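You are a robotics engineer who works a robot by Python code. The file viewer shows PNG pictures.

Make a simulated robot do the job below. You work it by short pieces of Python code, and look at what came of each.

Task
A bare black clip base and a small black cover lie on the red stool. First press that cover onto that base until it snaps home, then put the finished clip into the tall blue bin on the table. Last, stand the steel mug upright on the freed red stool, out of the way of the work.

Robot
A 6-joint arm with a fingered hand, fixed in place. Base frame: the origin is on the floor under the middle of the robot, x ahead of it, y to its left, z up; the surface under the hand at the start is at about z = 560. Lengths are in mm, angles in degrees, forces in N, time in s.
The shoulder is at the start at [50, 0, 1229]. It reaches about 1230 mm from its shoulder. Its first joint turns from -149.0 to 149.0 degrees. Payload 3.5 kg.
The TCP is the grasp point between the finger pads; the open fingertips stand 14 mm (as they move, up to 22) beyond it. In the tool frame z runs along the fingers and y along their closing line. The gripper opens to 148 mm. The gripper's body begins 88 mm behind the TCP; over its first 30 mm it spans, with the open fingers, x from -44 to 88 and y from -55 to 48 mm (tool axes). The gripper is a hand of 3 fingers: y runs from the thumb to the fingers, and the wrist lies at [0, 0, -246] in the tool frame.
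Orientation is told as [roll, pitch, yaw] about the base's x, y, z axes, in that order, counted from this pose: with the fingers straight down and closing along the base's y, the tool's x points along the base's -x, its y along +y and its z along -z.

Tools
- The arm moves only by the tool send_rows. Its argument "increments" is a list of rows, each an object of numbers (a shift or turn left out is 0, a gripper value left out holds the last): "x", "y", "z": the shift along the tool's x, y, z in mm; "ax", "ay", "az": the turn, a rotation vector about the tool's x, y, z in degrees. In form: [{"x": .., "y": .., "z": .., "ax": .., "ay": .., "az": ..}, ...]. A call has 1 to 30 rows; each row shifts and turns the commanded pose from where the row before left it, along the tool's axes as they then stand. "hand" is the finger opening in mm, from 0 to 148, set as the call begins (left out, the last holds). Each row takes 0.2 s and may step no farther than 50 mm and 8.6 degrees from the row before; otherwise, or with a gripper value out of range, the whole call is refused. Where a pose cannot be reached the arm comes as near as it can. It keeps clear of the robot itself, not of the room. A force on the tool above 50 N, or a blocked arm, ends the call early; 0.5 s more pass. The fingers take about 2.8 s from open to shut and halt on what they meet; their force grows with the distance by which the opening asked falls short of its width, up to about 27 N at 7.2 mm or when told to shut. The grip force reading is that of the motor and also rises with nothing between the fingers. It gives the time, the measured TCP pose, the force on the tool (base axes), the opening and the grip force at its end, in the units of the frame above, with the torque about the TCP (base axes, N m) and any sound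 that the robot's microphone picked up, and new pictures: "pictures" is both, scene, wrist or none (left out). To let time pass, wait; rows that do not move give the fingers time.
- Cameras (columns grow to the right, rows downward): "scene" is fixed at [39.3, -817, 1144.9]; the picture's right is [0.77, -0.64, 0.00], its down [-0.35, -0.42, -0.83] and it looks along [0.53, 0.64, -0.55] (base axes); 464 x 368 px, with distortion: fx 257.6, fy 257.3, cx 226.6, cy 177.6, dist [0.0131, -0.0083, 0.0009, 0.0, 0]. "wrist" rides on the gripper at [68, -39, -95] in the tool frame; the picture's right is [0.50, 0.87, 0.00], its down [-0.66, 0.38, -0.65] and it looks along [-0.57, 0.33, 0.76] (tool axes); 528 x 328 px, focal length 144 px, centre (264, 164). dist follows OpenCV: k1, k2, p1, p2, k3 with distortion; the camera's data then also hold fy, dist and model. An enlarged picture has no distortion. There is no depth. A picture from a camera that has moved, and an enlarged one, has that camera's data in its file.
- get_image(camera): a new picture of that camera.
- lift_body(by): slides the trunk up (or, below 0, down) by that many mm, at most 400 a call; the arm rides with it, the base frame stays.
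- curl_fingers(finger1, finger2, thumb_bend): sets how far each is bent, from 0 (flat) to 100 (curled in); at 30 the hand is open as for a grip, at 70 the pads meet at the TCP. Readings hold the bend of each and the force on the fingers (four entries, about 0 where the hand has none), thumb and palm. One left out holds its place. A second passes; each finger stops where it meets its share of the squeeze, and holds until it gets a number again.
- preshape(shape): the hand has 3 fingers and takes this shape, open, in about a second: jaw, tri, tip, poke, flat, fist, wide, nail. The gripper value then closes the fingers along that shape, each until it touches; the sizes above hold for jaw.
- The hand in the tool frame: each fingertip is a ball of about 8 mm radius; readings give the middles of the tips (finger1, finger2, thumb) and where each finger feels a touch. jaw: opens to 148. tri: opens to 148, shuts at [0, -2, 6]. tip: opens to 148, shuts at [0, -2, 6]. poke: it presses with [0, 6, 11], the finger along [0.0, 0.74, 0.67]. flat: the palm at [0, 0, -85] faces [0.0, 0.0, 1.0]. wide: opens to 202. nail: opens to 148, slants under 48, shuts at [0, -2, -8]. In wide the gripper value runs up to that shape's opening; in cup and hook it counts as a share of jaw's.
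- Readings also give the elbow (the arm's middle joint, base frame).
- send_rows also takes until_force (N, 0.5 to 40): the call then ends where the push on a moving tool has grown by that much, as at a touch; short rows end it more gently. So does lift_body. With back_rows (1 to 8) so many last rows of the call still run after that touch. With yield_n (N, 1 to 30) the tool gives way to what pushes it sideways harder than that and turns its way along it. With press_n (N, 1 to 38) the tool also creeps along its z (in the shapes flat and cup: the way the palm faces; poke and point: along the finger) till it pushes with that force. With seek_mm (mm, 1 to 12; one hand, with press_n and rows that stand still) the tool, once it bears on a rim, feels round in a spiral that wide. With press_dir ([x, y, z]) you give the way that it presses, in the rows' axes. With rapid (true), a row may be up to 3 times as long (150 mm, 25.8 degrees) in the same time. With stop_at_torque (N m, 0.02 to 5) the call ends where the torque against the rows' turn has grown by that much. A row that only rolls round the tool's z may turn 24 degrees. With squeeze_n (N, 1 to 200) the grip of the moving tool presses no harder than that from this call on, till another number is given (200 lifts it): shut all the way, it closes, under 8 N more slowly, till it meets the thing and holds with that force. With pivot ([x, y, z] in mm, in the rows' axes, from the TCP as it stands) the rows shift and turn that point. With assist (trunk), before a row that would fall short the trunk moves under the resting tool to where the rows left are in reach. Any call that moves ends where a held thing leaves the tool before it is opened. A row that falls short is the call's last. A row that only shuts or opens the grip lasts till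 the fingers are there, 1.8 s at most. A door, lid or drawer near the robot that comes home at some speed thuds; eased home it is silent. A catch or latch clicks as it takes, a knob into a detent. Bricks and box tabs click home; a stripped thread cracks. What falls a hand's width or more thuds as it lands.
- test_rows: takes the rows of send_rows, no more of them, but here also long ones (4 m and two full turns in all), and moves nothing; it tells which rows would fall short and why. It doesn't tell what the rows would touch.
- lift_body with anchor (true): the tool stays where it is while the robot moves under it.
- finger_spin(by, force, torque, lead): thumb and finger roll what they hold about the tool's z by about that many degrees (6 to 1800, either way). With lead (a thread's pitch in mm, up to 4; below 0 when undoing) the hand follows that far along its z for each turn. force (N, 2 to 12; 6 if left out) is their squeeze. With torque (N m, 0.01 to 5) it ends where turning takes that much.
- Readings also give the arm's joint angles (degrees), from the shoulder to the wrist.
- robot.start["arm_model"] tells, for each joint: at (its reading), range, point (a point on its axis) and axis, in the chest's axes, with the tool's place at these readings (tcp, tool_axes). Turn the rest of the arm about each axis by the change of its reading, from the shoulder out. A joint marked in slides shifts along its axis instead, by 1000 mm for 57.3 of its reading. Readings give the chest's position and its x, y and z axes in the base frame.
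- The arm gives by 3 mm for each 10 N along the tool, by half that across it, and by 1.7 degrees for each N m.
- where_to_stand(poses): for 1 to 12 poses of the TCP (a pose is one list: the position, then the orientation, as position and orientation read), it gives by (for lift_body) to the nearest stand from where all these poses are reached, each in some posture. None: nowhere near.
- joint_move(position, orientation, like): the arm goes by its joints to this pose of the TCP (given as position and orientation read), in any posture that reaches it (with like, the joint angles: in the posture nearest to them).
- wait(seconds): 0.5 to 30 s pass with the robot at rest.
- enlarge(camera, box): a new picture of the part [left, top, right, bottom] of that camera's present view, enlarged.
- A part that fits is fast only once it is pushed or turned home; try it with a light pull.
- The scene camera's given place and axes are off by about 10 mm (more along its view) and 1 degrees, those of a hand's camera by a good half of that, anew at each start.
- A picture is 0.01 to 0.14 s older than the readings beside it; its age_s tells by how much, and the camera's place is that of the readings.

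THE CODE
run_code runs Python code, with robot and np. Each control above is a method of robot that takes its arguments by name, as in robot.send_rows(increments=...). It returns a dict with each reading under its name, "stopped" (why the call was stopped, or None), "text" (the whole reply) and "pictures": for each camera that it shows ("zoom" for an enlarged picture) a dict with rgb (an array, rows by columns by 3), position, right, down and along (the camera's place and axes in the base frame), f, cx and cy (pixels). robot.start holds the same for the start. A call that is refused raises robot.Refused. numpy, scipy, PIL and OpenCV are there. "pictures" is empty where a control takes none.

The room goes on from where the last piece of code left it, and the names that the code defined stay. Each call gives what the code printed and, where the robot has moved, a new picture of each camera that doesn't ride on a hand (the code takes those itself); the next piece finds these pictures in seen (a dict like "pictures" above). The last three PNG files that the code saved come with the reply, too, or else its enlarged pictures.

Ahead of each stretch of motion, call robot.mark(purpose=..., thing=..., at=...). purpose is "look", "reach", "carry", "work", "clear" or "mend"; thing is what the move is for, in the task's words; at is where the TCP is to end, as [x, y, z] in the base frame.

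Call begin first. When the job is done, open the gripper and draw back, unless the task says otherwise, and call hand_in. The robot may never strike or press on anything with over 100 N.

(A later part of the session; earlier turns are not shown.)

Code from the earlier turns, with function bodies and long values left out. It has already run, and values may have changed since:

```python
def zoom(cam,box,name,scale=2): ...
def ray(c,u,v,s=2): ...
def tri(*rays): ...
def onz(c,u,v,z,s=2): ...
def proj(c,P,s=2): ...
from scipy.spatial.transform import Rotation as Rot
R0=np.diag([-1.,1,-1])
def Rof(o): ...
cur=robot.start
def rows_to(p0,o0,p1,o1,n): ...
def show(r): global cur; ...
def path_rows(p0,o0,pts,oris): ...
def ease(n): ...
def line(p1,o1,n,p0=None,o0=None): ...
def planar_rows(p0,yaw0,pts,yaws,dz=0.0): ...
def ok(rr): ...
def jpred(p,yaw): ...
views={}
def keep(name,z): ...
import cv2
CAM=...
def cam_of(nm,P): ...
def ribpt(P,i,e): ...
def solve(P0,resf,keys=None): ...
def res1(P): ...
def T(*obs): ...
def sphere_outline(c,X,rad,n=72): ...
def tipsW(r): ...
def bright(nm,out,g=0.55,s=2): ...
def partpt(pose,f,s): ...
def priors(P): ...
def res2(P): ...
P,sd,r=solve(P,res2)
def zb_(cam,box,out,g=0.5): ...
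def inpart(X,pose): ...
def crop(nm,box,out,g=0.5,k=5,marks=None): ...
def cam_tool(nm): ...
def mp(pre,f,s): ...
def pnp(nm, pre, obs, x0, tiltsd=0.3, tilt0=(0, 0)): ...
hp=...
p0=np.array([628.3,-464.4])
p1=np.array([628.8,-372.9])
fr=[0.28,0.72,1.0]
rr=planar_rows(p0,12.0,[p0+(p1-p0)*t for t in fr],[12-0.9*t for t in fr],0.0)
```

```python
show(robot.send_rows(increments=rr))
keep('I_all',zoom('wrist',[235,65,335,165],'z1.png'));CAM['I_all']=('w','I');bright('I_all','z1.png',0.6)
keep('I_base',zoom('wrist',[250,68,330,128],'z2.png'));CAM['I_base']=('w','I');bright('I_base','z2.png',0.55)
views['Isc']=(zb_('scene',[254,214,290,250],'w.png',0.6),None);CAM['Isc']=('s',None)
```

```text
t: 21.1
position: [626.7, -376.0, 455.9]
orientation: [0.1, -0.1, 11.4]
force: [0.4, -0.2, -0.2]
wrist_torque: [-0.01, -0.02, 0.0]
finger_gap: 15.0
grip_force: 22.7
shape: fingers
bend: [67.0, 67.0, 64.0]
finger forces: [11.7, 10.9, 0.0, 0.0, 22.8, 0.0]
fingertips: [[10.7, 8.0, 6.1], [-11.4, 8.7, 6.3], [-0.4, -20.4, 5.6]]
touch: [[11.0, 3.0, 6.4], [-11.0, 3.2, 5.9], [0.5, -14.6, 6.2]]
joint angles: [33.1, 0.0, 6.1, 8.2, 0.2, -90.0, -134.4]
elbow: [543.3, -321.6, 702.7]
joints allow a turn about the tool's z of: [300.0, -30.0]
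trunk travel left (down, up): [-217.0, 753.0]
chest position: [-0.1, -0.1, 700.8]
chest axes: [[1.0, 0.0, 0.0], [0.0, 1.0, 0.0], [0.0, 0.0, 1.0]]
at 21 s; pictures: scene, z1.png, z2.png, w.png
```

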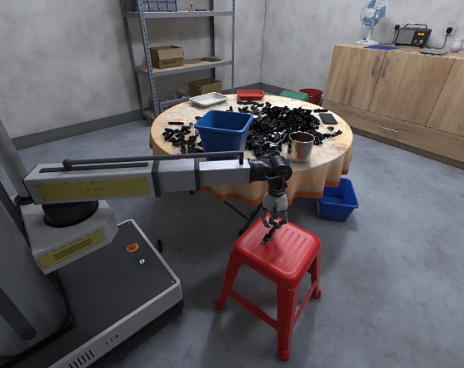

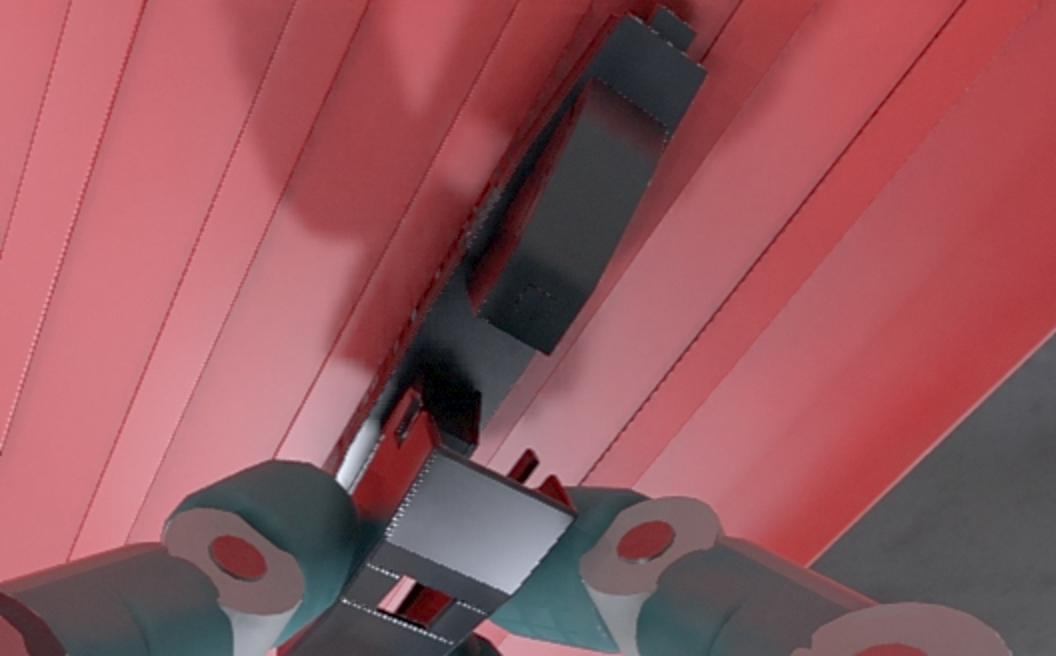

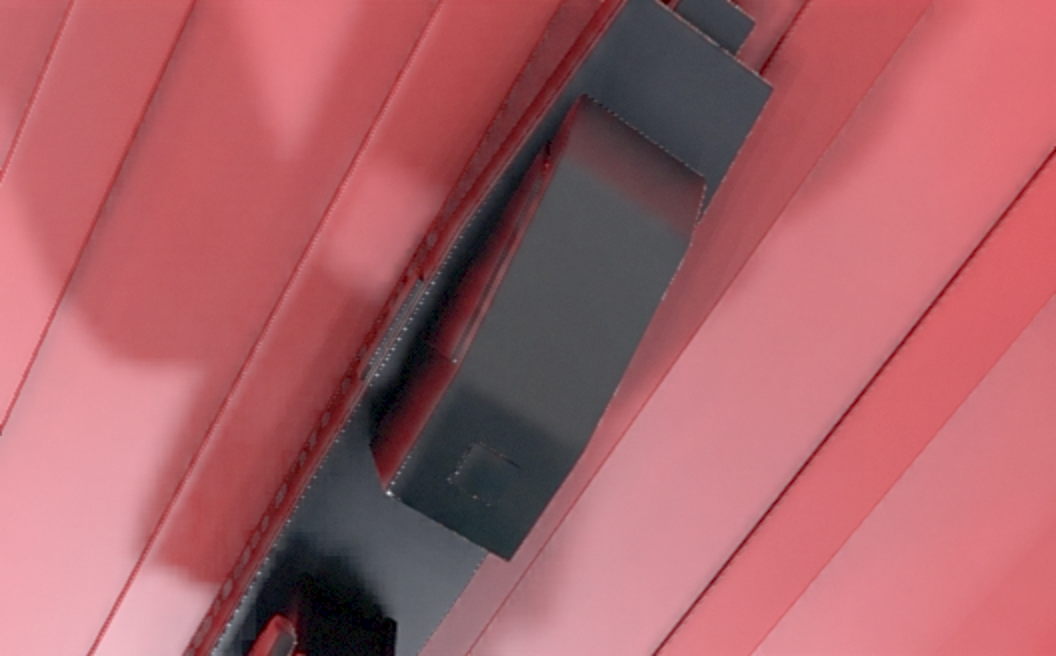

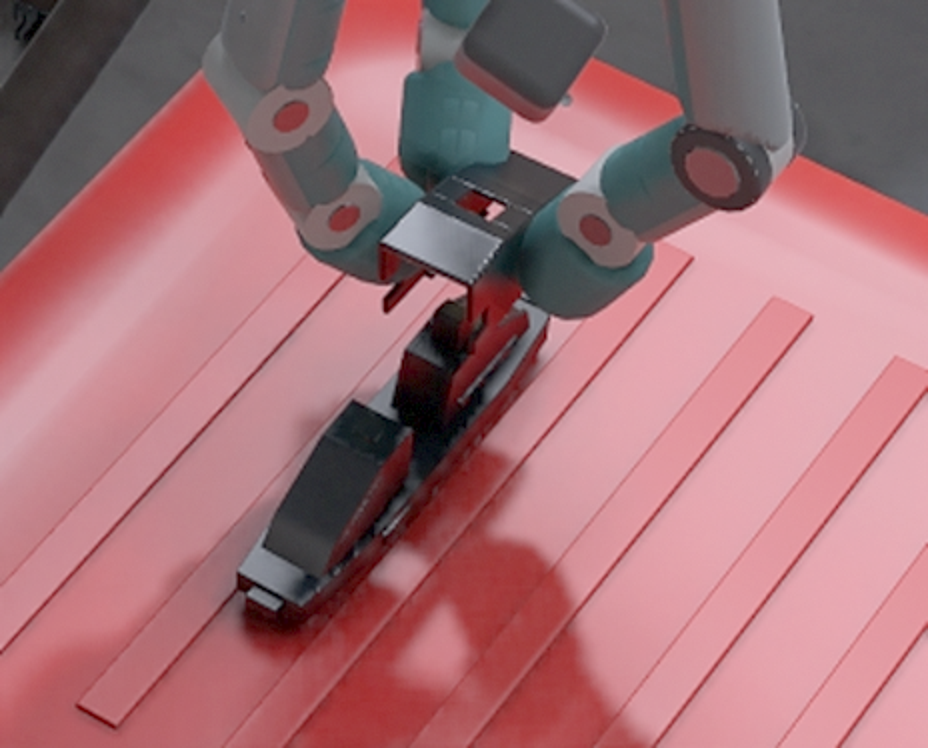

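```python
cornobs=[('D_cover',5,1,-1,(341,510)),('D_cover',5,1,1,(374,518)),('D_cover',4,1,-1,(436,544)),('D_cover',4,1,1,(465,553)),('D_cover',1,1,-1,(679,634)),
('E_cover',6,1,-1,(132,571)),('E_cover',6,1,1,(181,587)),('E_cover',5,1,-1,(274,616)),('E_cover',5,1,1,(318,631)),
('F_cover',6,1,-1,(137,557)),('F_cover',6,1,1,(185,572)),('F_cover',5,1,-1,(277,602)),('F_cover',5,1,1,(321,616)),('F_cover',4,1,-1,(406,643)),
('H_cover',5,1,-1,(319,632)),('H_cover',5,1,1,(368,651)),('B_base',3,1,-1,(29,600)),('B_base',3,1,1,(66,621)),
('Isc',1,-1,1,(77,706)),('Isc',1,-1,-1,(115,727)),('Isc',2,1,-1,(693,259)),('Isc',3,1,1,(778,296)),('Isc',3,1,-1,(813,315)),
('sc_base',1,-1,1,(74,695)),('sc_base',1,-1,-1,(121,722)),('sc_base',0,1,1,(494,2)),('sc_base',0,1,-1,(537,24)),('sc_base',1,1,1,(629,67)),('sc_base',1,1,-1,(675,91)),('sc_base',2,1,1,(768,135)),('sc_base',2,1,-1,(815,159)),('sc_cover',6,1,1,(869,38))]
cov_stool={'D_cover':[('N',-1,(504,124)),('N',1,(608,185)),('F',-1,(401,325)),('F',1,(468,357)),('K1',-1,(471,200)),('H1',-1,(484,236)),('H1',1,(522,255)),('H2',-1,(466,266)),('H2',1,(503,285))],
'E_cover':[('N',-1,(496,168)),('N',1,(654,249)),('F',-1,(337,408)),('F',1,(443,451)),('K1',-1,(444,270)),('K1',1,(586,336)),('H1',-1,(467,315)),('H1',1,(523,342)),('H2',-1,(438,351)),('H2',1,(493,375)),('PR',-1,(484,114))],
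'F_cover':[('N',-1,(498,154)),('N',1,(652,235)),('F',-1,(341,393)),('F',1,(445,436)),('K1',-1,(444,254)),('K1',1,(586,320)),('H1',-1,(468,299)),('H1',1,(524,326)),('H2',-1,(440,335)),('H2',1,(494,359))]}
cov_hand={'G_cover':[('N',-1,(549,231)),('N',1,(768,339)),('F',-1,(301,571)),('K1',-1,(469,377)),('K1',1,(669,462)),('H1',-1,(501,435)),('H1',1,(579,467)),('H2',-1,(458,484)),('H2',1,(535,515))],
'H_cover':[('N',-1,(539,180)),('N',1,(758,287)),('F',-1,(293,517)),('K1',-1,(459,325)),('K1',1,(659,410)),('H1',-1,(492,383)),('H1',1,(569,415)),('H2',-1,(447,430)),('H2',1,(525,462)),('PR',-1,(500,101)),('PR',1,(697,205))],
'I_all':[('N',-1,(437,446)),('N',1,(578,515)),('K1',-1,(385,540)),('K1',1,(514,595)),('H1',-1,(406,577)),('H1',1,(456,598)),('H2',-1,(377,609)),('H2',1,(427,629))],
'Isc':[('N',-1,(474,285)),('N',1,(380,244)),('K1',-1,(503,241)),('K1',1,(417,202)),('F',1,(512,153))]}
bas_more={'I_all':[('E1',-1,(627,14)),('E1',1,(706,70)),('H1T',-1,(476,315)),('H1T',1,(549,355)),('H2T',1,(478,446))],
'I_base':[('E1',1,(773,87)),('H1T',-1,(386,492)),('H1T',1,(510,561)),('H1N',1,(583,452)),('H1B',-1,(371,449))],
'H_base':[('E1',-1,(760,96)),('E1',1,(833,145)),('E2',-1,(299,526))],
'D_cover':[('PT1',1,(873,556)),('PT2',1,(856,567)),('H2T',1,(889,518)),('E2',-1,(727,560))],
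'Isc':[('E1',1,(238,570)),('E1',-1,(303,603)),('H1T',1,(354,400)),('H1T',-1,(412,429)),('H2T',1,(405,348))]}
def handpt(P,posekey,X):
    st=[v[1] for k,v in views.items() if CAM.get(k)==('w',posekey)][0]
    e=P['pose_'+posekey];dR=Rot.from_rotvec(np.radians(e[3:])).as_matrix()
    return np.array(st['position'])+e[:3]+dR@Rof(st['orientation'])@R0@X
def covpt(P,f,s,key='inhand'):
    x=P[key];F=P['c_'+f]
    return Rot.from_euler('xyz',x[3:],degrees=True).as_matrix()@np.array([F[0],s*F[1],F[2]])+x[:3]
def res3(P):
    r=[res2(P)];C={}
    def cam(n):
        if n not in C:C[n]=cam_of(n,P)
        return C[n]
    h=np.radians(P['stool'][3]);v=np.array([-np.sin(h),np.cos(h),0]);zz=np.array([0,0,P['stool'][2]])
    for n,i,e,s,p in cornobs: r.append((np.array(proj(cam(n),ribpt(P,i,e)+v*s*P['rw'][0]))-p)/2.0)
    for D,part,pre in((cov_stool,'cover','c_'),(bas_more,'base','b_')):
        for n,o in D.items():
            for f,s,p in o: r.append((np.array(proj(cam(n),partpt(P[part],P[pre+f]+zz,s)))-p)/1.5)
    for n,o in cov_hand.items():
        pk=CAM[n][1] or n[0]
        for f,s,p in o: r.append((np.array(proj(cam(n),handpt(P,pk,covpt(P,f,s))))-p)/2.0)
    # the cover still stood on the stool at the grip; the trunk then rose 38
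    r.append([(handpt(P,'G',P['inhand'][:3])[2]-P['stool'][2])/0.5])
    r.append((P['pose_F']-P['pose_G'])/np.array([.1,.1,.1,.05,.05,.05]))
    tz=lambda k:handpt(P,k,np.zeros(3))[2]
    r.append([(tz('H')-tz('G')-38)/0.5,(tz('I')-tz('H'))/0.4])
    return np.concatenate(r)
for k in 'DEFGHI':P['pose_'+k]=np.zeros(6)
P['rw']=np.array([4.]);P['inhand']=np.array([0.5,-1.5,-22.7,-1,-1,1.4])
P,sd,r=solve(P,res3)
for k in P: print(k,P[k],sd[k])
print(np.sqrt(np.mean(r.fun**2)),np.sort(np.abs(r.fun))[-8:])
def report(pk):
    R=Rot.from_euler('xyz',P['inhand'][3:],degrees=True).as_matrix()
    for nm,X in (('hole',[0,0,21]),('near bottom',[-18,0,3]),('far bottom',[26,0,2])):
        print(nm,inpart(handpt(P,pk,R@np.array(X,float)+P['inhand'][:3]),P['base']))
report('I')
```

```text
w [-2.86 -4.62  2.07 -0.66  0.26  0.23] [0.8  0.8  0.8  0.1  0.15 0.14]
s [-7.41  0.39  7.52 -0.4  -0.11 -0.09] [2.29 2.57 2.53 0.11 0.18 0.13]
pose_S0 [ 0.05 -0.19  0.11 -0.03 -0.01 -0.01] [0.96 0.89 0.96 0.08 0.1  0.09]
pose_A [ 0.94  0.37 -0.25  0.02 -0.07 -0.07] [0.94 0.84 0.93 0.08 0.09 0.08]
pose_B [ 0.17  0.08 -0.81  0.02 -0.08 -0.01] [0.5  0.46 0.51 0.09 0.09 0.06]
stool [ 620.42 -415.86  395.84   12.38   25.94  169.56] [1.02 0.97 1.   0.18 0.07 0.43]
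pose_C [-0.63  0.38  0.29 -0.1  -0.04  0.09] [0.42 0.4  0.44 0.09 0.08 0.06]
cover [ 630.26 -475.3    12.47] [0.95 0.94 0.23]
base [ 628.78 -373.15   12.59] [1.04 1.02 0.24]
c_N [-20.86   9.47  22.13] [0.14 0.07 0.37]
c_F [26.4   7.86 10.4 ] [0.24 0.08 0.43]
c_K1 [-8.25  8.89 23.1 ] [0.12 0.06 0.35]
c_K2 [ 8.58  8.19 19.16] [0.25 0.13 0.52]
c_H1 [-3.49  3.61 21.69] [0.07 0.06 0.35]
c_H2 [ 3.49  3.65 20.3 ] [0.07 0.06 0.35]
c_PR [-17.62   9.48   5.21] [0.19 0.1  0.53]
b_PT1 [-2.46  2.73 28.27] [0.09 0.13 0.27]
b_PT2 [ 2.46  2.57 27.58] [0.09 0.12 0.28]
b_H2T [-8.06  5.16 20.74] [0.14 0.11 0.27]
b_H1T [-25.68   6.24  21.37] [0.15 0.07 0.24]
b_H1N [-36.27   6.22  20.96] [0.2  0.13 0.34]
b_E1 [-63.77   6.73   8.  ] [0.25 0.08 0.34]
b_E2 [29.24  7.05  7.32] [0.21 0.14 0.38]
b_H1B [-24.51   6.07   8.53] [0.22 0.25 0.5 ]
pose_D [ 0.74  0.36  0.16 -0.04  0.05  0.02] [0.42 0.4  0.49 0.09 0.09 0.07]
pose_E [ 1.18 -0.08 -0.96 -0.01  0.03  0.06] [0.46 0.42 0.51 0.1  0.09 0.08]
pose_F [ 0.06  0.46  0.14  0.   -0.01  0.07] [0.43 0.41 0.44 0.07 0.07 0.07]
pose_G [ 0.06  0.45  0.14  0.   -0.01  0.06] [0.44 0.41 0.44 0.07 0.07 0.07]
pose_H [-7.54 -8.64  0.23  0.15  0.19 -4.55] [0.81 0.83 0.52 0.14 0.16 0.42]
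pose_I [-0.25  0.15  0.74  0.02 -0.    0.02] [0.46 0.45 0.47 0.1  0.1  0.09]
rw [4.22] [0.07]
inhand [ -0.8   -2.56 -21.52  -1.86   0.04   1.45] [0.9  0.88 0.95 0.45 0.33 0.3 ]
3.590650634067856 [ 6.64  7.54  7.59  8.64 26.41 44.67 45.55 46.17]
hole [-3.69 -3.99 60.26]
near bottom [-21.67  -4.62  42.25]
far bottom [22.34 -4.44 41.3 ]
at 21 s; pictures: none, as the robot has not moved
```

```python
P['pose_H']=np.zeros(6)
c=cam_of('H_cover',P);h=np.radians(P['stool'][3]);v=np.array([-np.sin(h),np.cos(h),0])
for i in (6,5,4): print(i,[np.array(proj(c,ribpt(P,i,1)+v*s*4.2)) for s in (-1,1)])
c=cam_of('H_base',P)
for f,s,p in bas_more['H_base']: print(f,p,np.array(proj(c,partpt(P['base'],P['b_'+f]+np.array([0,0,P['stool'][2]]),s))))
cornobs=[(n,(4 if n=='H_cover' else i),e,s,p) for n,i,e,s,p in cornobs]
P,sd,r=solve(P,res3)
for k in P: print(k,P[k],sd[k])
print(np.sqrt(np.mean(r.fun**2)),np.sort(np.abs(r.fun))[-8:])
report('I')
```

```text
6 [array([-12.02, 490.96]), array([ 45.82, 512.59])]
5 [array([161.71, 555.92]), array([214.98, 575.84])]
4 [array([321.88, 615.81]), array([371.09, 634.21])]
E1 (760, 96) [760.07  81.27]
E1 (833, 145) [828.99 126.81]
E2 (299, 526) [297.39 510.92]
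w [-2.75 -4.52  2.07 -0.59  0.18  0.14] [0.8  0.79 0.8  0.1  0.15 0.14]
s [-8.01  1.05  7.63 -0.43 -0.05 -0.1 ] [2.27 2.55 2.51 0.11 0.18 0.13]
pose_S0 [ 0.    0.12 -0.08  0.02  0.   -0.01] [0.96 0.89 0.96 0.08 0.1  0.09]
pose_A [ 0.73  0.8  -0.05  0.06 -0.05 -0.1 ] [0.9  0.89 0.92 0.09 0.09 0.09]
pose_B [-0.04 -0.01 -0.27  0.04 -0.05 -0.03] [0.48 0.45 0.5  0.09 0.09 0.06]
stool [ 620.09 -416.54  396.15   12.35   25.94  169.54] [1.   0.96 1.01 0.18 0.07 0.42]
pose_C [-0.89 -0.02  0.83 -0.03 -0.04  0.08] [0.4  0.38 0.44 0.08 0.08 0.06]
cover [ 629.95 -475.86   12.49] [0.93 0.92 0.23]
base [ 628.4  -373.82   12.59] [1.02 1.01 0.24]
c_N [-20.84   9.43  22.18] [0.14 0.07 0.37]
c_F [26.46  7.85 10.3 ] [0.24 0.08 0.43]
c_K1 [-8.25  8.86 23.12] [0.12 0.06 0.35]
c_K2 [ 8.6   8.19 19.16] [0.25 0.13 0.53]
c_H1 [-3.49  3.6  21.68] [0.07 0.06 0.35]
c_H2 [ 3.49  3.64 20.27] [0.07 0.06 0.35]
c_PR [-17.58   9.47   5.18] [0.19 0.1  0.53]
b_PT1 [-2.46  2.72 28.32] [0.09 0.13 0.27]
b_PT2 [ 2.46  2.57 27.63] [0.09 0.12 0.28]
b_H2T [-8.07  5.15 20.78] [0.14 0.11 0.26]
b_H1T [-25.68   6.22  21.43] [0.15 0.07 0.24]
b_H1N [-36.23   6.21  21.01] [0.2  0.13 0.34]
b_E1 [-63.67   6.75   8.23] [0.24 0.08 0.32]
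b_E2 [29.14  6.89  7.61] [0.21 0.13 0.36]
b_H1B [-24.49   6.     8.5 ] [0.22 0.24 0.49]
pose_D [ 0.48 -0.01  0.69 -0.02  0.06  0.01] [0.41 0.39 0.49 0.09 0.1  0.07]
pose_E [ 1.08 -0.44 -0.72 -0.01  0.03  0.03] [0.44 0.4  0.5  0.1  0.09 0.08]
pose_F [ 0.13  0.24  0.06  0.   -0.05  0.03] [0.42 0.39 0.44 0.07 0.07 0.06]
pose_G [ 0.13  0.24  0.02  0.   -0.04  0.03] [0.43 0.39 0.44 0.07 0.07 0.07]
pose_H [-1.26 -0.97 -1.19 -0.08  0.08 -0.03] [0.44 0.44 0.46 0.11 0.1  0.09]
pose_I [-0.34 -0.01  0.5   0.03  0.07 -0.01] [0.45 0.44 0.48 0.1  0.1  0.09]
rw [4.22] [0.07]
inhand [ -1.18  -2.84 -21.25  -1.86   0.11   1.54] [0.89 0.87 0.95 0.44 0.32 0.3 ]
0.8724733007636335 [2.79 3.05 3.43 3.47 3.96 4.06 4.15 5.79]
hole [-3.67 -3.83 59.99]
near bottom [-21.69  -4.48  42.02]
far bottom [22.31 -4.24 40.97]
at 21 s; pictures: none, as the robot has not moved
```

```python
z=robot.enlarge(camera='wrist',box=[235,65,335,165])['pictures']['zoom']
print(z['position'],views['I_all'][0]['position'])
def shift(a,b,box):
    A=cv2.cvtColor(a,cv2.COLOR_RGB2GRAY).astype(np.float32);B=cv2.cvtColor(b,cv2.COLOR_RGB2GRAY).astype(np.float32)
    t=A[box[1]:box[3],box[0]:box[2]];m=cv2.matchTemplate(B,t,cv2.TM_CCOEFF_NORMED);_,mx,_,l=cv2.minMaxLoc(m)
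    return l[0]-box[0],l[1]-box[1],mx
print(shift(views['I_all'][0]['rgb'],z['rgb'],(220,20,360,190)))
print(robot.test_rows(increments=[{'x':0}])['text'])
print([t for t in tipsW(cur)])
```

```text
[ 570.8 -425.7  548.2] [ 570.8 -425.7  548.2]
(0, 0, 0.9992660284042358)
every row is in reach
fingertips at the last pose, as now bent (base frame): [[617.0, -367.0, 450.0], [638.0, -363.0, 450.0], [633.0, -393.0, 450.0]]
[array([ 614.64, -370.26,  449.8 ]), array([ 636.16, -365.21,  449.64]), array([ 631.13, -395.91,  450.27])]
at 21 s; pictures: scene, 181_zoom.png
```

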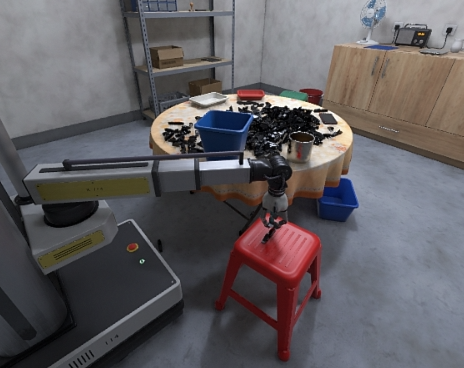

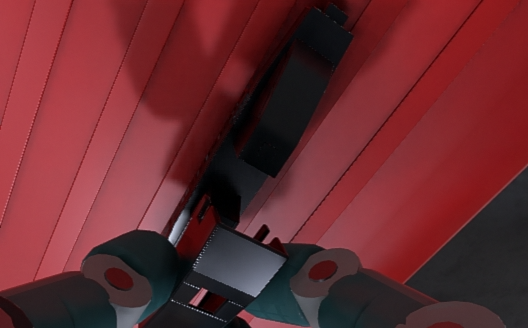

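```python
show(robot.send_rows(increments=[dict(x=-1.2,y=1.2)]))
keep('J_all',zoom('wrist',[235,65,335,165],'z1.png'));CAM['J_all']=('w','J');bright('J_all','z1.png',0.6)
def subshift(a,b,box):
    A=cv2.cvtColor(a,cv2.COLOR_RGB2GRAY).astype(np.float32)**0.5;B=cv2.cvtColor(b,cv2.COLOR_RGB2GRAY).astype(np.float32)**0.5
    t=A[box[1]:box[3],box[0]:box[2]];m=cv2.matchTemplate(B,t,cv2.TM_CCOEFF_NORMED);_,mx,_,(x,y)=cv2.minMaxLoc(m)
    f=lambda a,b,c:0.5*(a-c)/(a-2*b+c)
    return np.array([x-box[0]+f(*m[y,x-1:x+2]),y-box[1]+f(*m[y-1:y+2,x])]),mx
s1,m1=subshift(views['I_all'][0]['rgb'],views['J_all'][0]['rgb'],(250,140,295,190))
print(s1,m1,subshift(views['I_all'][0]['rgb'],views['J_all'][0]['rgb'],(190,250,270,320)),views['I_all'][0]['cx'],views['J_all'][0]['cx'],views['I_all'][0]['cy'],views['J_all'][0]['cy'])
c=cam_of('I_all',P);zt=P['stool'][2]+21.4
print('hand moved (part frame)',inpart(onz(c,549,355,zt),P['base'])-inpart(onz(c,549+2*s1[0],355+2*s1[1],zt),P['base']))
```

```text
t: 21.8
position: [629.6, -373.6, 455.9]
orientation: [0.0, 0.0, 10.9]
force: [0.0, 0.3, 1.0]
wrist_torque: [0.02, -0.03, 0.01]
finger_gap: 15.0
grip_force: 22.6
shape: fingers
bend: [67.0, 67.0, 64.0]
finger forces: [11.8, 10.9, 0.0, 0.0, 22.7, 0.1]
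fingertips: [[10.7, 8.0, 6.1], [-11.4, 8.7, 6.3], [-0.4, -20.4, 5.6]]
touch: [[10.5, 3.2, 5.9], [-10.0, 2.4, 6.8], [-0.2, -14.7, 5.7]]
joint angles: [32.9, 0.0, 6.1, 8.2, 0.1, -90.0, -133.8]
elbow: [545.5, -320.2, 701.9]
joints allow a turn about the tool's z of: [300.0, -30.0]
trunk travel left (down, up): [-217.0, 753.0]
chest position: [-0.1, -0.1, 700.8]
chest axes: [[1.0, 0.0, 0.0], [0.0, 1.0, 0.0], [0.0, 0.0, 1.0]]
[-1.27 -6.6 ] 0.9845939874649048 (array([0.01, 0.  ], dtype=float32), 0.9976937770843506) 195.1 195.1 324.7 324.7
hand moved (part frame) [1.44 1.45 0.  ]
at 22 s; pictures: scene, z1.png
```

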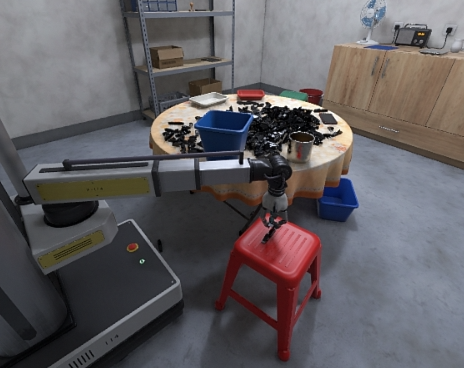

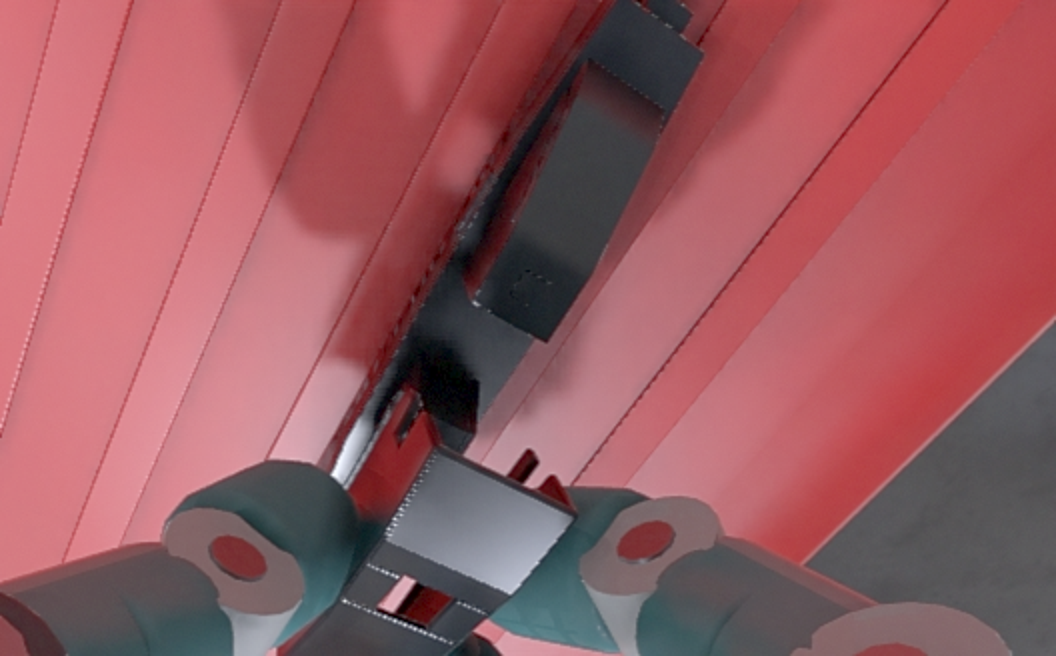

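```python
def locate(pk,obs,rotsd=(0.1,0.1,0.2),zexp=None):
    key='pose_'+pk
    P.setdefault(key,np.zeros(6))
    zz=np.array([0,0,P['stool'][2]])
    def res(Q):
        r=[]
        for n,o in obs.items():
            c=cam_of(n,Q)
            for f,s,p in o: r.append((np.array(proj(c,partpt(Q['base'],Q['b_'+f]+zz,s)))-p)/1.0)
        r+= [Q[key][:3]/1.5,Q[key][3:]/np.array(rotsd)]
        if zexp is not None: r.append([(handpt(Q,pk,np.zeros(3))[2]-zexp)/0.3])
        return np.concatenate(r)
    Q,s,r=solve(P,res,[key]);P[key]=Q[key]
    print('pose corr',P[key],s[key],'rms',np.sqrt(np.mean(r.fun**2)),'TCP',handpt(P,pk,np.zeros(3)));report(pk)
def track(a,b,obs,w=14):
    out=[]
    for f,s,(u,v) in obs:
        x,y=int(u/2),int(v/2);box=(max(x-w,0),max(y-w,0),x+w,y+w)
        d,m=subshift(views[a][0]['rgb'],views[b][0]['rgb'],box)
        print(f,s,d*2,round(m,3))
        if m>0.85 and np.abs(d).max()<40: out.append((f,s,(u+2*d[0],v+2*d[1])))
    return out
oI=[o for o in bas_more['I_all'] if o[0:2]!=('E1',-1)][:3]
oJ=track('I_all','J_all',oI)
zI=handpt(P,'I',np.zeros(3))[2]
locate('I',{'I_all':oI},zexp=zI)
locate('J',{'J_all':oJ},zexp=zI)
```

```text
E1 1 [ -3.15 -17.71] 0.958
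H1T -1 [  2.19 -10.1 ] 0.771
H1T 1 [ -2.32 -13.14] 0.983
pose corr [-0.37  0.16  0.55  0.01  0.02 -0.1 ] [0.11 0.18 0.26 0.1  0.1  0.16] rms 0.3182104370188799 TCP [ 626.33 -375.84  456.45]
hole [-3.67 -3.65 60.04]
near bottom [-21.68  -4.28  42.06]
far bottom [22.32 -4.11 41.04]
pose corr [-0.54  0.9   0.47  0.01  0.01 -0.06] [0.12 0.21 0.27 0.1  0.1  0.17] rms 0.27579222347418647 TCP [ 629.06 -372.7   456.37]
hole [-0.34 -1.17 59.97]
near bottom [-18.38  -1.69  42.01]
far bottom [25.62 -1.88 40.93]
at 22 s; pictures: none, as the robot has not moved
```

```python
show(robot.send_rows(increments=[dict(x=-0.1,y=1.2)]))
show(robot.lift_body(by=-19,until_force=3))
keep('K_all',zoom('wrist',[235,75,335,175],'z1.png'));CAM['K_all']=('w','K');bright('K_all','z1.png',0.55)
views['Ksc']=(zb_('scene',[256,220,286,248],'w.png',0.55),None);CAM['Ksc']=('s',None)
P['pose_K']=np.zeros(6);c=cam_of('K_all',P)
for f in ('E1','H1T','H1N','H2T'):
    print(f,[np.array(proj(c,partpt(P['base'],P['b_'+f]+np.array([0,0,P['stool'][2]]),s))) for s in (-1,1)])
```

```text
t: 22.3
position: [629.4, -372.3, 454.4]
orientation: [0.0, 0.0, 10.9]
force: [0.3, 0.1, 0.0]
wrist_torque: [0.0, 0.01, -0.02]
finger_gap: 15.0
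grip_force: 23.0
shape: fingers
bend: [67.0, 67.0, 64.0]
finger forces: [11.8, 11.0, 0.0, 0.0, 22.7, 0.1]
fingertips: [[10.7, 8.0, 6.1], [-11.4, 8.7, 6.3], [-0.4, -20.4, 5.6]]
touch: [[10.7, 2.7, 5.2], [-10.4, 2.8, 6.0], [0.2, -15.6, 5.5]]
joint angles: [32.8, 0.0, 6.0, 8.2, 0.2, -90.0, -133.6]
elbow: [540.7, -316.9, 703.2]
joints allow a turn about the tool's z of: [300.0, -30.0]
trunk travel left (down, up): [-217.0, 753.0]
chest position: [-0.1, -0.1, 700.8]
chest axes: [[1.0, 0.0, 0.0], [0.0, 1.0, 0.0], [0.0, 0.0, 1.0]]
t: 24.0
position: [628.6, -371.2, 437.2]
orientation: [0.0, 0.0, 10.9]
force: [0.1, -0.5, 0.4]
wrist_torque: [0.0, 0.01, 0.02]
finger_gap: 15.0
grip_force: 23.0
shape: fingers
bend: [67.0, 67.0, 64.0]
finger forces: [11.8, 10.9, 0.0, 0.0, 22.7, 0.1]
fingertips: [[10.7, 8.0, 6.1], [-11.4, 8.7, 6.3], [-0.4, -20.4, 5.6]]
touch: [[11.6, 3.1, 6.0], [-10.7, 3.3, 5.5], [-0.2, -15.0, 5.6]]
joint angles: [32.8, 0.0, 6.0, 8.2, 0.2, -90.0, -133.6]
elbow: [541.0, -318.2, 681.3]
trunk travel left (down, up): [-198.0, 772.0]
chest position: [0.1, -0.5, 682.6]
chest axes: [[1.0, 0.0, -0.0001], [0.0, 1.0, 0.0], [0.0001, 0.0, 1.0]]
E1 [array([633.85, -53.21]), array([727.95,  13.88])]
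H1T [array([465.48, 291.46]), array([548.93, 335.56])]
H1N [array([512.35, 214.04]), array([598.41, 263.07])]
H2T [array([403.75, 402.73]), array([468.98, 433.57])]
at 24 s; pictures: scene, z1.png, w.png
```

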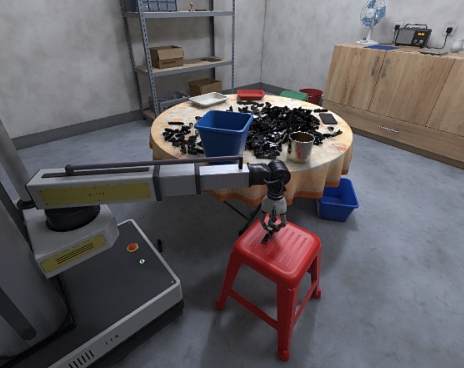

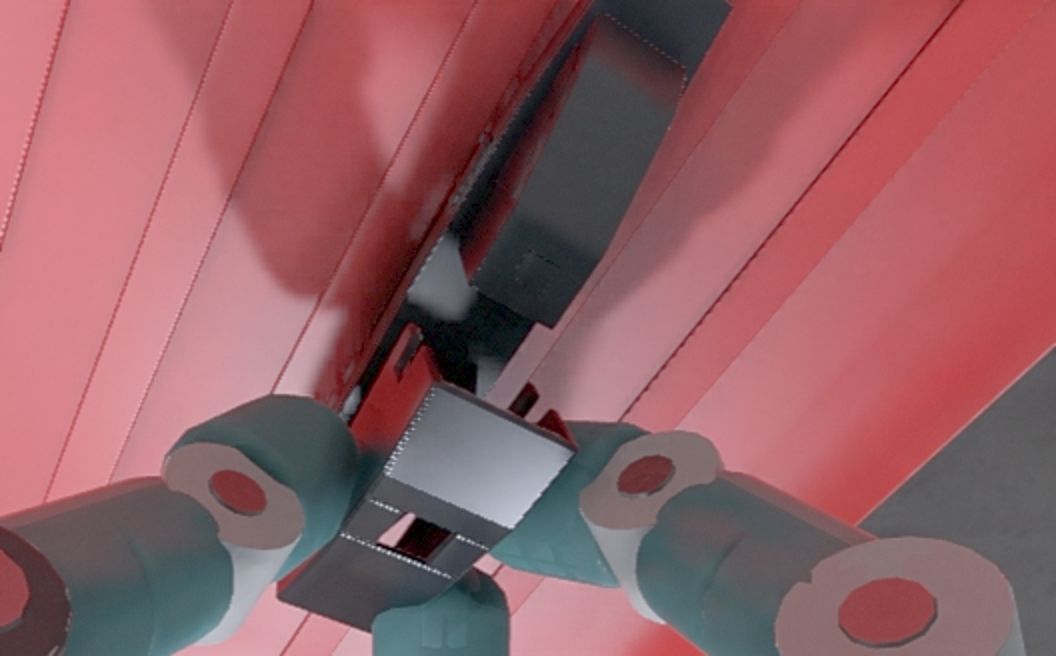

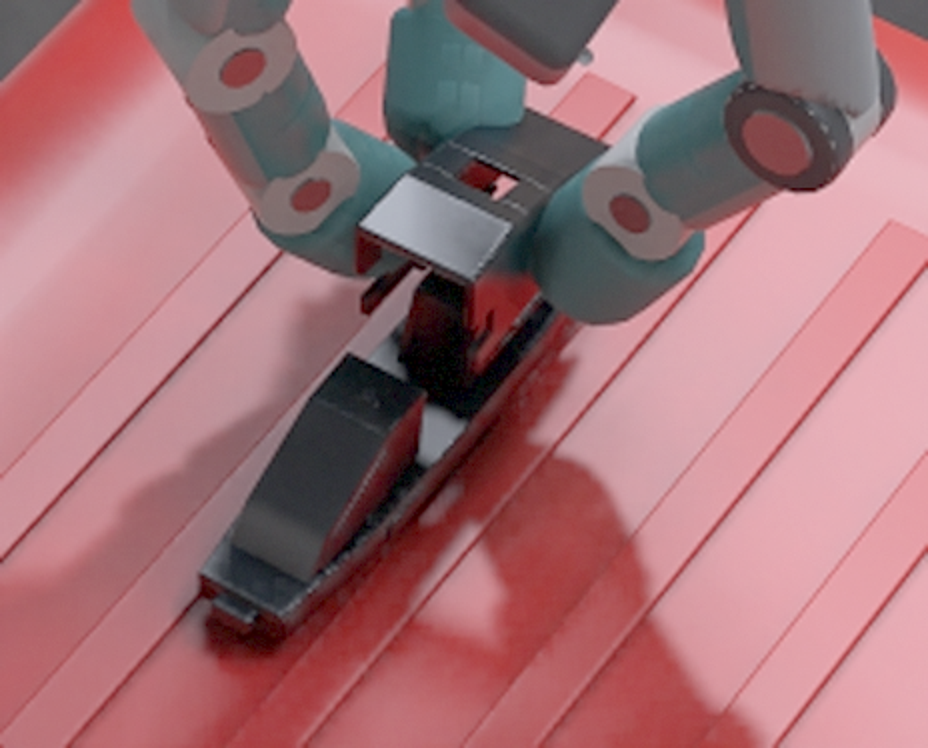

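```python
keep('K_base',zoom('wrist',[250,62,330,130],'z2.png'));CAM['K_base']=('w','K');bright('K_base','z2.png',0.5)
locate('K',{'K_all':[('E1',1,(732,6)),('H1T',-1,(470,285)),('H1T',1,(552,329)),('H1N',1,(602,257))]},zexp=zI-19)
c=cam_of('Ksc',P)
m=[[proj(c,handpt(P,'K',covpt(P,f,s)))] for f in ('N','K1','H1','H2','F','PR') for s in (-1,1)]+[[proj(c,partpt(P['base'],P['b_'+f]+np.array([0,0,P['stool'][2]]),s))] for f in ('E1','H1T','H2T','H1N') for s in (-1,1)]
crop('Ksc',[170,90,650,660],'w.png',k=4,marks=m)
```

```text
pose corr [ 0.8   0.14  0.28  0.01  0.01 -0.02] [0.08 0.16 0.24 0.1  0.1  0.15] rms 0.39881440362106885 TCP [ 629.4  -371.06  437.48]
hole [ 0.35  0.35 41.07]
near bottom [-17.68  -0.18  23.12]
far bottom [26.31 -0.34 22.03]
at 24 s; pictures: z2.png, w.png
```

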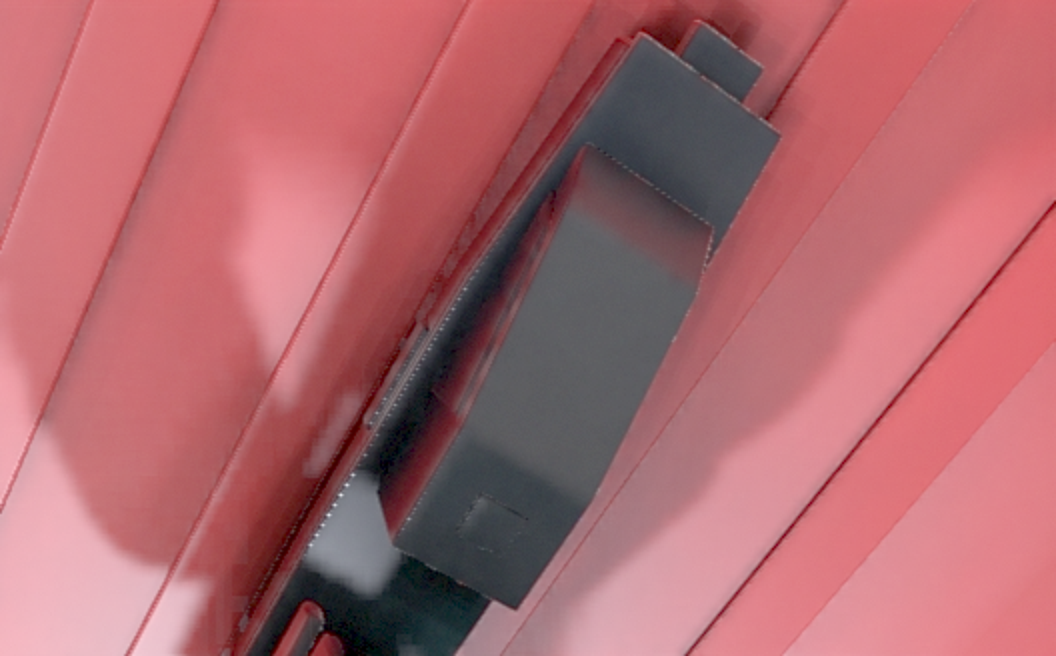

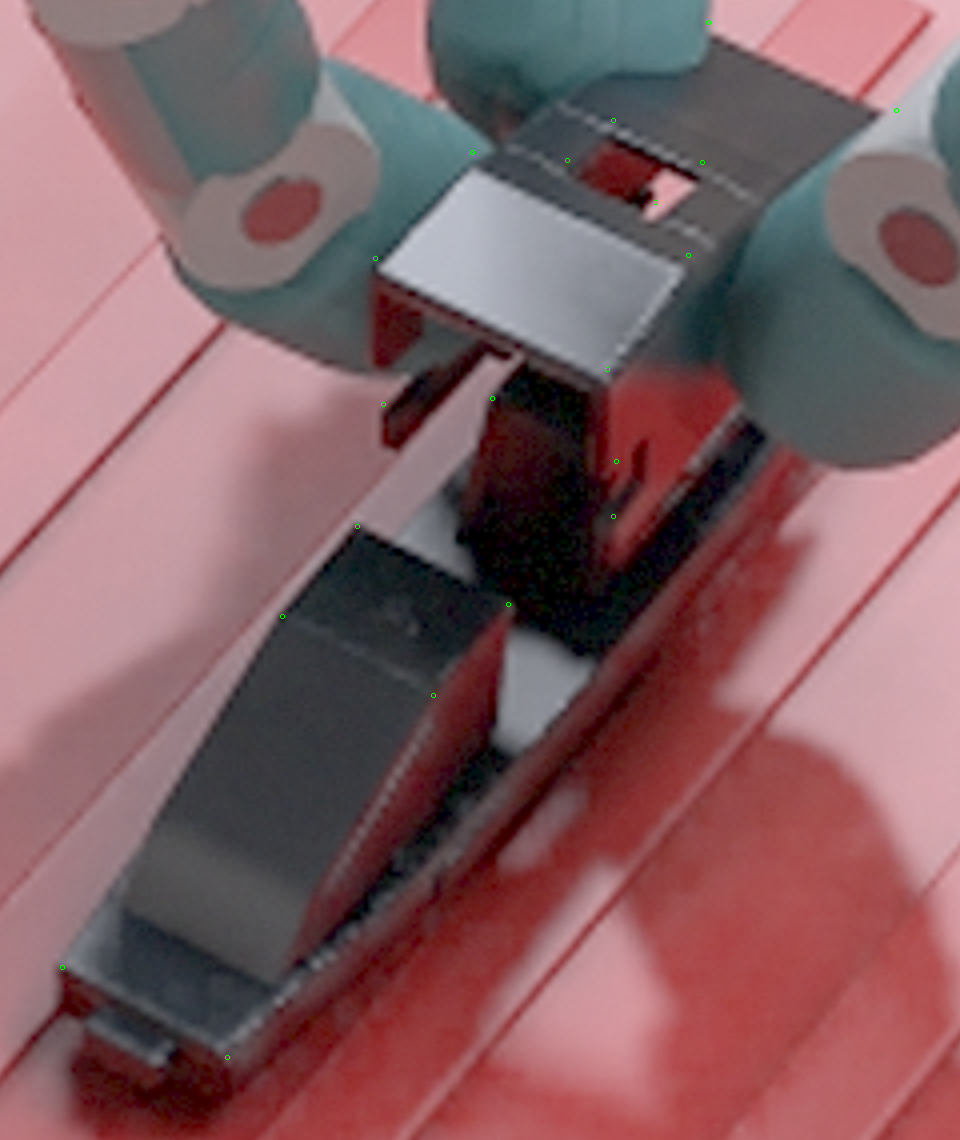

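```python
cov_hand['Ksc']=[('N',1,(356,225)),('N',-1,(472.5,284)),('K1',1,(406.5,173)),('K1',-1,(513,224.5)),('H1',1,(457,177)),('H1',-1,(497.5,200.5)),('H2',1,(475.5,159.5)),('H2',-1,(519.5,180.5)),('PR',1,(360.5,298))]
cov_hand['K_all']=[('N',-1,(437,380)),('N',1,(578,449)),('K1',-1,(385,474)),('K1',1,(514,529)),('F',-1,(277,597))]
bas_more['Ksc']=[('H1T',1,(348.5,353.5)),('H1T',-1,(425,393)),('E1',1,(201,574)),('H1N',1,(311,398))]
bas_more['K_all']=[('E1',1,(732,6)),('H1T',-1,(470,285)),('H1T',1,(552,329)),('H1N',1,(602,257))]
bas_more['K_base']=[('E1',-1,(639,33)),('E1',1,(782,135)),('H1T',-1,(394,543)),('H1T',1,(516,610)),('H1N',1,(589,503)),('H1B',-1,(378,490))]
def res4(P):
    tz=lambda k:handpt(P,k,np.zeros(3))[2]
    return np.concatenate([res3(P),[(tz('I')-tz('K')-19)/0.4]])
P,sd,r=solve(P,res4)
for k in ('w','s','inhand','pose_I','pose_K','base','stool'): print(k,P[k],sd[k])
report('K')
for n in ('Isc','Ksc','K_all','I_all'):
    c=cam_of(n,P);print(n,[(f,s,np.round(np.array(proj(c,handpt(P,n[0],covpt(P,f,s))))-p,1).tolist()) for f,s,p in cov_hand[n]])
    print('   ',[(f,s,np.round(np.array(proj(c,partpt(P['base'],P['b_'+f]+np.array([0,0,P['stool'][2]]),s)))-p,1).tolist()) for f,s,p in bas_more[n]])
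```

```text
w [-2.76 -4.52  2.07 -0.57  0.23  0.12] [0.8  0.79 0.8  0.09 0.14 0.14]
s [-8.11  0.29  8.22 -0.44 -0.11 -0.15] [2.25 2.53 2.45 0.11 0.17 0.13]
inhand [ -1.05  -2.59 -21.61  -1.6   -0.07   1.53] [0.88 0.87 0.94 0.43 0.32 0.28]
pose_I [-0.46  0.03  0.26 -0.01  0.1  -0.01] [0.41 0.4  0.44 0.1  0.11 0.09]
pose_K [ 0.78  0.3  -0.72  0.08  0.05 -0.09] [0.43 0.41 0.44 0.11 0.1  0.1 ]
base [ 628.05 -373.86   12.61] [1.   0.98 0.23]
stool [ 619.83 -416.51  396.22   12.42   25.95  169.59] [0.98 0.94 0.99 0.18 0.07 0.42]
hole [ 0.79  0.63 39.64]
near bottom [-17.2    0.24  21.63]
far bottom [26.8   0.01 20.66]
Isc [('N', -1, [-3.3, 3.9]), ('N', 1, [-1.4, 1.3]), ('K1', -1, [-0.6, 2.9]), ('K1', 1, [-0.7, 1.7]), ('F', 1, [-4.4, -0.4])]
    [('E1', 1, [0.9, 0.8]), ('E1', -1, [0.5, 3.0]), ('H1T', 1, [-0.3, -0.1]), ('H1T', -1, [0.0, 1.2]), ('H2T', 1, [1.0, 1.6])]
Ksc [('N', 1, [0.2, -1.2]), ('N', -1, [-0.7, -3.6]), ('K1', 1, [-1.7, -1.9]), ('K1', -1, [-0.2, -1.2]), ('H1', 1, [-4.3, -1.9]), ('H1', -1, [-1.1, -4.3]), ('H2', 1, [0.3, -4.4]), ('H2', -1, [0.4, -4.3]), ('PR', 1, [-0.4, -1.1])]
    [('H1T', 1, [0.4, 0.3]), ('H1T', -1, [-1.2, -0.3]), ('E1', 1, [0.2, -0.5]), ('H1N', 1, [0.6, 0.4])]
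K_all [('N', -1, [-1.4, 15.9]), ('N', 1, [-1.6, 13.1]), ('K1', -1, [0.3, 12.7]), ('K1', 1, [-1.2, 11.5]), ('F', -1, [0.1, 9.4])]
    [('E1', 1, [1.3, -0.2]), ('H1T', -1, [-0.8, 0.9]), ('H1T', 1, [1.1, 1.2]), ('H1N', 1, [0.7, 0.2])]
I_all [('N', -1, [5.2, -3.2]), ('N', 1, [7.9, -3.6]), ('K1', -1, [5.6, -3.1]), ('K1', 1, [6.6, -2.4]), ('H1', -1, [3.9, -1.1]), ('H1', 1, [5.2, -0.8]), ('H2', -1, [4.7, -0.7]), ('H2', 1, [5.2, -0.7])]
    [('E1', -1, [-2.3, -1.7]), ('E1', 1, [1.5, 2.2]), ('H1T', -1, [1.0, 0.2]), ('H1T', 1, [1.1, 0.9]), ('H2T', 1, [-0.1, 1.4])]
at 24 s; pictures: none, as the robot has not moved
```

```python
offs=[];axs=[]
for n,(z,st) in views.items():
    if CAM.get(n,('x',))[0]=='w':
        Rt=Rof(st['orientation']);o=Rt.T@(z['position']-np.array(st['position']));offs.append(o);axs.append(Rt.T@np.array([z['right'],z['down'],z['along']]).T);print(n,o)
MOUNT=np.array([66.67,-38.96,-93.1]);U,_,Vt=np.linalg.svd(np.mean(axs,0));MAX=U@Vt
def cam_of(nm,P):
    z,st=views[nm];kind,pose=CAM[nm]
    if kind=='s':
        R=np.array([z['right'],z['down'],z['along']]).T
        U,_,Vt=np.linalg.svd(R);R=U@Vt
        p=np.array(z['position'],float)+P['s'][:3];R=R@Rot.from_rotvec(np.radians(P['s'][3:])).as_matrix()
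    else:
        e=P.get('pose_'+pose,np.zeros(6));Rt=Rot.from_rotvec(np.radians(e[3:])).as_matrix()@Rof(st['orientation'])
        p=np.array(st['position'])+e[:3]+Rt@(MOUNT+P['w'][:3]);R=Rt@MAX@Rot.from_rotvec(np.radians(P['w'][3:])).as_matrix()
    return dict(position=p,right=R[:,0],down=R[:,1],along=R[:,2],f=z['f'],cx=z['cx'],cy=z['cy'])
P,sd,r=solve(P,res4)
for k in ('w','s','inhand','pose_G','pose_H','pose_I','pose_K','base','stool'): print(k,P[k],sd[k])
print(np.sqrt(np.mean(r.fun**2)),np.sort(np.abs(r.fun))[-8:])
report('K')
for n in ('Isc','Ksc','K_all','I_all','G_cover','H_cover'):
    c=cam_of(n,P);print(n,[(f,s,np.round(np.array(proj(c,handpt(P,n[0],covpt(P,f,s))))-p,1).tolist()) for f,s,p in cov_hand[n]])
```

```text
A_stool [ 66.24 -37.76 -95.76]
A_mug [ 66.24 -37.76 -95.76]
B_stool [ 66.67 -38.96 -93.1 ]
B_cover [ 66.67 -38.96 -93.1 ]
B_base [ 66.67 -38.96 -93.1 ]
S0_stool [ 66.7  -36.46 -93.24]
B_tips [ 66.67 -38.96 -93.1 ]
C_stool [ 64.23 -37.12 -95.79]
C_cover [ 64.23 -37.12 -95.79]
C_base [ 64.23 -37.12 -95.79]
D_cover [ 65.8  -38.23 -93.3 ]
E_cover [ 66.26 -38.44 -92.4 ]
F_cover [ 64.64 -37.56 -92.59]
G_cover [ 64.64 -37.56 -92.59]
H_cover [ 65.97 -37.58 -94.  ]
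H_base [ 65.97 -37.58 -94.  ]
I_all [ 64.46 -37.51 -92.48]
I_base [ 64.46 -37.51 -92.48]
J_all [ 66.87 -38.96 -93.2 ]
K_all [ 67.31 -38.57 -93.  ]
K_base [ 67.31 -38.57 -93.  ]
w [-2.75 -4.5   2.07 -0.47  0.28  0.13] [0.79 0.79 0.8  0.09 0.14 0.14]
s [-5.9  -0.51  7.03 -0.5  -0.19 -0.07] [2.24 2.53 2.45 0.11 0.17 0.13]
inhand [ -2.79  -4.18 -21.49  -1.72  -0.02   1.48] [0.88 0.86 0.94 0.4  0.3  0.28]
pose_G [ 0.56  0.65 -0.09  0.   -0.01  0.03] [0.41 0.4  0.44 0.07 0.07 0.07]
pose_H [-1.63 -0.6  -0.96 -0.03  0.05 -0.02] [0.42 0.43 0.43 0.1  0.09 0.09]
pose_I [ 0.38  0.44  0.14 -0.01  0.   -0.03] [0.41 0.42 0.44 0.09 0.09 0.09]
pose_K [-0.67 -0.68  0.44  0.02  0.02  0.01] [0.42 0.43 0.44 0.1  0.1  0.09]
base [ 626.89 -375.24   12.71] [1.   0.99 0.22]
stool [ 618.52 -417.92  396.19   12.41   25.88  168.88] [0.98 0.95 1.   0.18 0.07 0.42]
0.9044878748751716 [4.07 4.21 4.28 4.31 4.4  4.43 4.48 5.49]
hole [-1.17 -0.41 40.95]
near bottom [-19.17  -0.84  22.96]
far bottom [24.83 -1.12 21.96]
Isc [('N', -1, [-1.2, 1.4]), ('N', 1, [0.6, -1.1]), ('K1', -1, [1.3, 0.1]), ('K1', 1, [1.4, -0.9]), ('F', 1, [-2.0, -2.9])]
Ksc [('N', 1, [-0.0, 2.3]), ('N', -1, [-0.4, -0.3]), ('K1', 1, [-1.7, 1.2]), ('K1', -1, [-0.1, 1.5]), ('H1', 1, [-4.3, 1.2]), ('H1', -1, [-1.0, -1.3]), ('H2', 1, [0.3, -1.4]), ('H2', -1, [0.6, -1.4]), ('PR', 1, [0.4, 1.7])]
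K_all [('N', -1, [0.9, 0.6]), ('N', 1, [2.5, -0.4]), ('K1', -1, [2.3, -0.2]), ('K1', 1, [1.9, -0.1]), ('F', -1, [0.7, 1.1])]
I_all [('N', -1, [0.9, 0.2]), ('N', 1, [2.5, -0.8]), ('K1', -1, [2.3, -0.6]), ('K1', 1, [1.9, -0.5]), ('H1', -1, [0.4, 0.6]), ('H1', 1, [1.3, 0.8]), ('H2', -1, [1.5, 0.6]), ('H2', 1, [1.6, 0.5])]
G_cover [('N', -1, [-8.6, 1.1]), ('N', 1, [-8.1, -2.3]), ('F', -1, [-6.9, -4.3]), ('K1', -1, [-6.3, -1.5]), ('K1', 1, [-8.4, -1.7]), ('H1', -1, [-9.0, -0.7]), ('H1', 1, [-8.6, -0.2]), ('H2', -1, [-8.8, -0.5]), ('H2', 1, [-8.9, -0.9])]
H_cover [('N', -1, [1.4, 1.7]), ('N', 1, [1.9, -0.7]), ('F', -1, [1.1, -0.7]), ('K1', -1, [3.7, 0.1]), ('K1', 1, [1.6, -0.1]), ('H1', -1, [0.0, 0.9]), ('H1', 1, [1.4, 1.4]), ('H2', -1, [2.2, 3.1]), ('H2', 1, [1.1, 1.7]), ('PR', -1, [4.3, 5.6]), ('PR', 1, [2.0, -2.5])]
at 24 s; pictures: none, as the robot has not moved
```

```python
robot.mark(purpose='work',thing='press the cover onto the clip base',at=[630,-371,423])
show(robot.send_rows(increments=[dict(x=-1.1,y=0.7)]))
keep('L_base',zoom('wrist',[250,62,330,130],'z2.png'));CAM['L_base']=('w','L')
oK=[o for o in bas_more['K_base'] if o[0] in('E1','H1T')]
oL=track('K_base','L_base',oK)
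locate('L',{'L_base':oL},zexp=handpt(P,'K',np.zeros(3))[2])
```

```text
t: 24.4
position: [628.8, -370.9, 436.0]
orientation: [0.0, 0.0, 10.9]
force: [0.0, 0.3, -0.7]
wrist_torque: [-0.02, -0.02, 0.01]
finger_gap: 15.0
grip_force: 22.4
shape: fingers
bend: [67.0, 67.0, 64.0]
finger forces: [11.8, 10.9, 0.1, 0.0, 22.7, 0.1]
fingertips: [[10.7, 8.0, 6.1], [-11.4, 8.7, 6.3], [-0.4, -20.4, 5.6]]
touch: [[11.9, 2.9, 5.6], [-11.2, 2.4, 5.0], [-0.2, -14.4, 5.8]]
joint angles: [32.7, 0.0, 6.0, 8.2, 0.2, -90.0, -133.6]
elbow: [544.0, -317.0, 682.7]
joints allow a turn about the tool's z of: [300.0, -30.0]
trunk travel left (down, up): [-198.0, 772.0]
chest position: [0.1, -0.5, 682.8]
chest axes: [[1.0, 0.0, 0.0], [0.0, 1.0, 0.0], [0.0, 0.0, 1.0]]
Traceback (most recent call last):
  File "code41", line 5, in <module>
    oL=track('K_base','L_base',oK)
  File "code36", line 19, in track
    d,m=subshift(views[a][0]['rgb'],views[b][0]['rgb'],box)
        ~~~~~~~~^^^^^^^^^^^^^^^^^^^^^^^^^^^^^^^^^^^^^^^^^^^
  File "code35", line 7, in subshift
    return np.array([x-box[0]+f(*m[y,x-1:x+2]),y-box[1]+f(*m[y-1:y+2,x])]),mx
                                                        ~^^^^^^^^^^^^^^^
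TypeError: subshift.<locals>.<lambda>() missing 3 required positional arguments: 'a', 'b', and 'c'
at 24 s; pictures: scene, z2.png
```

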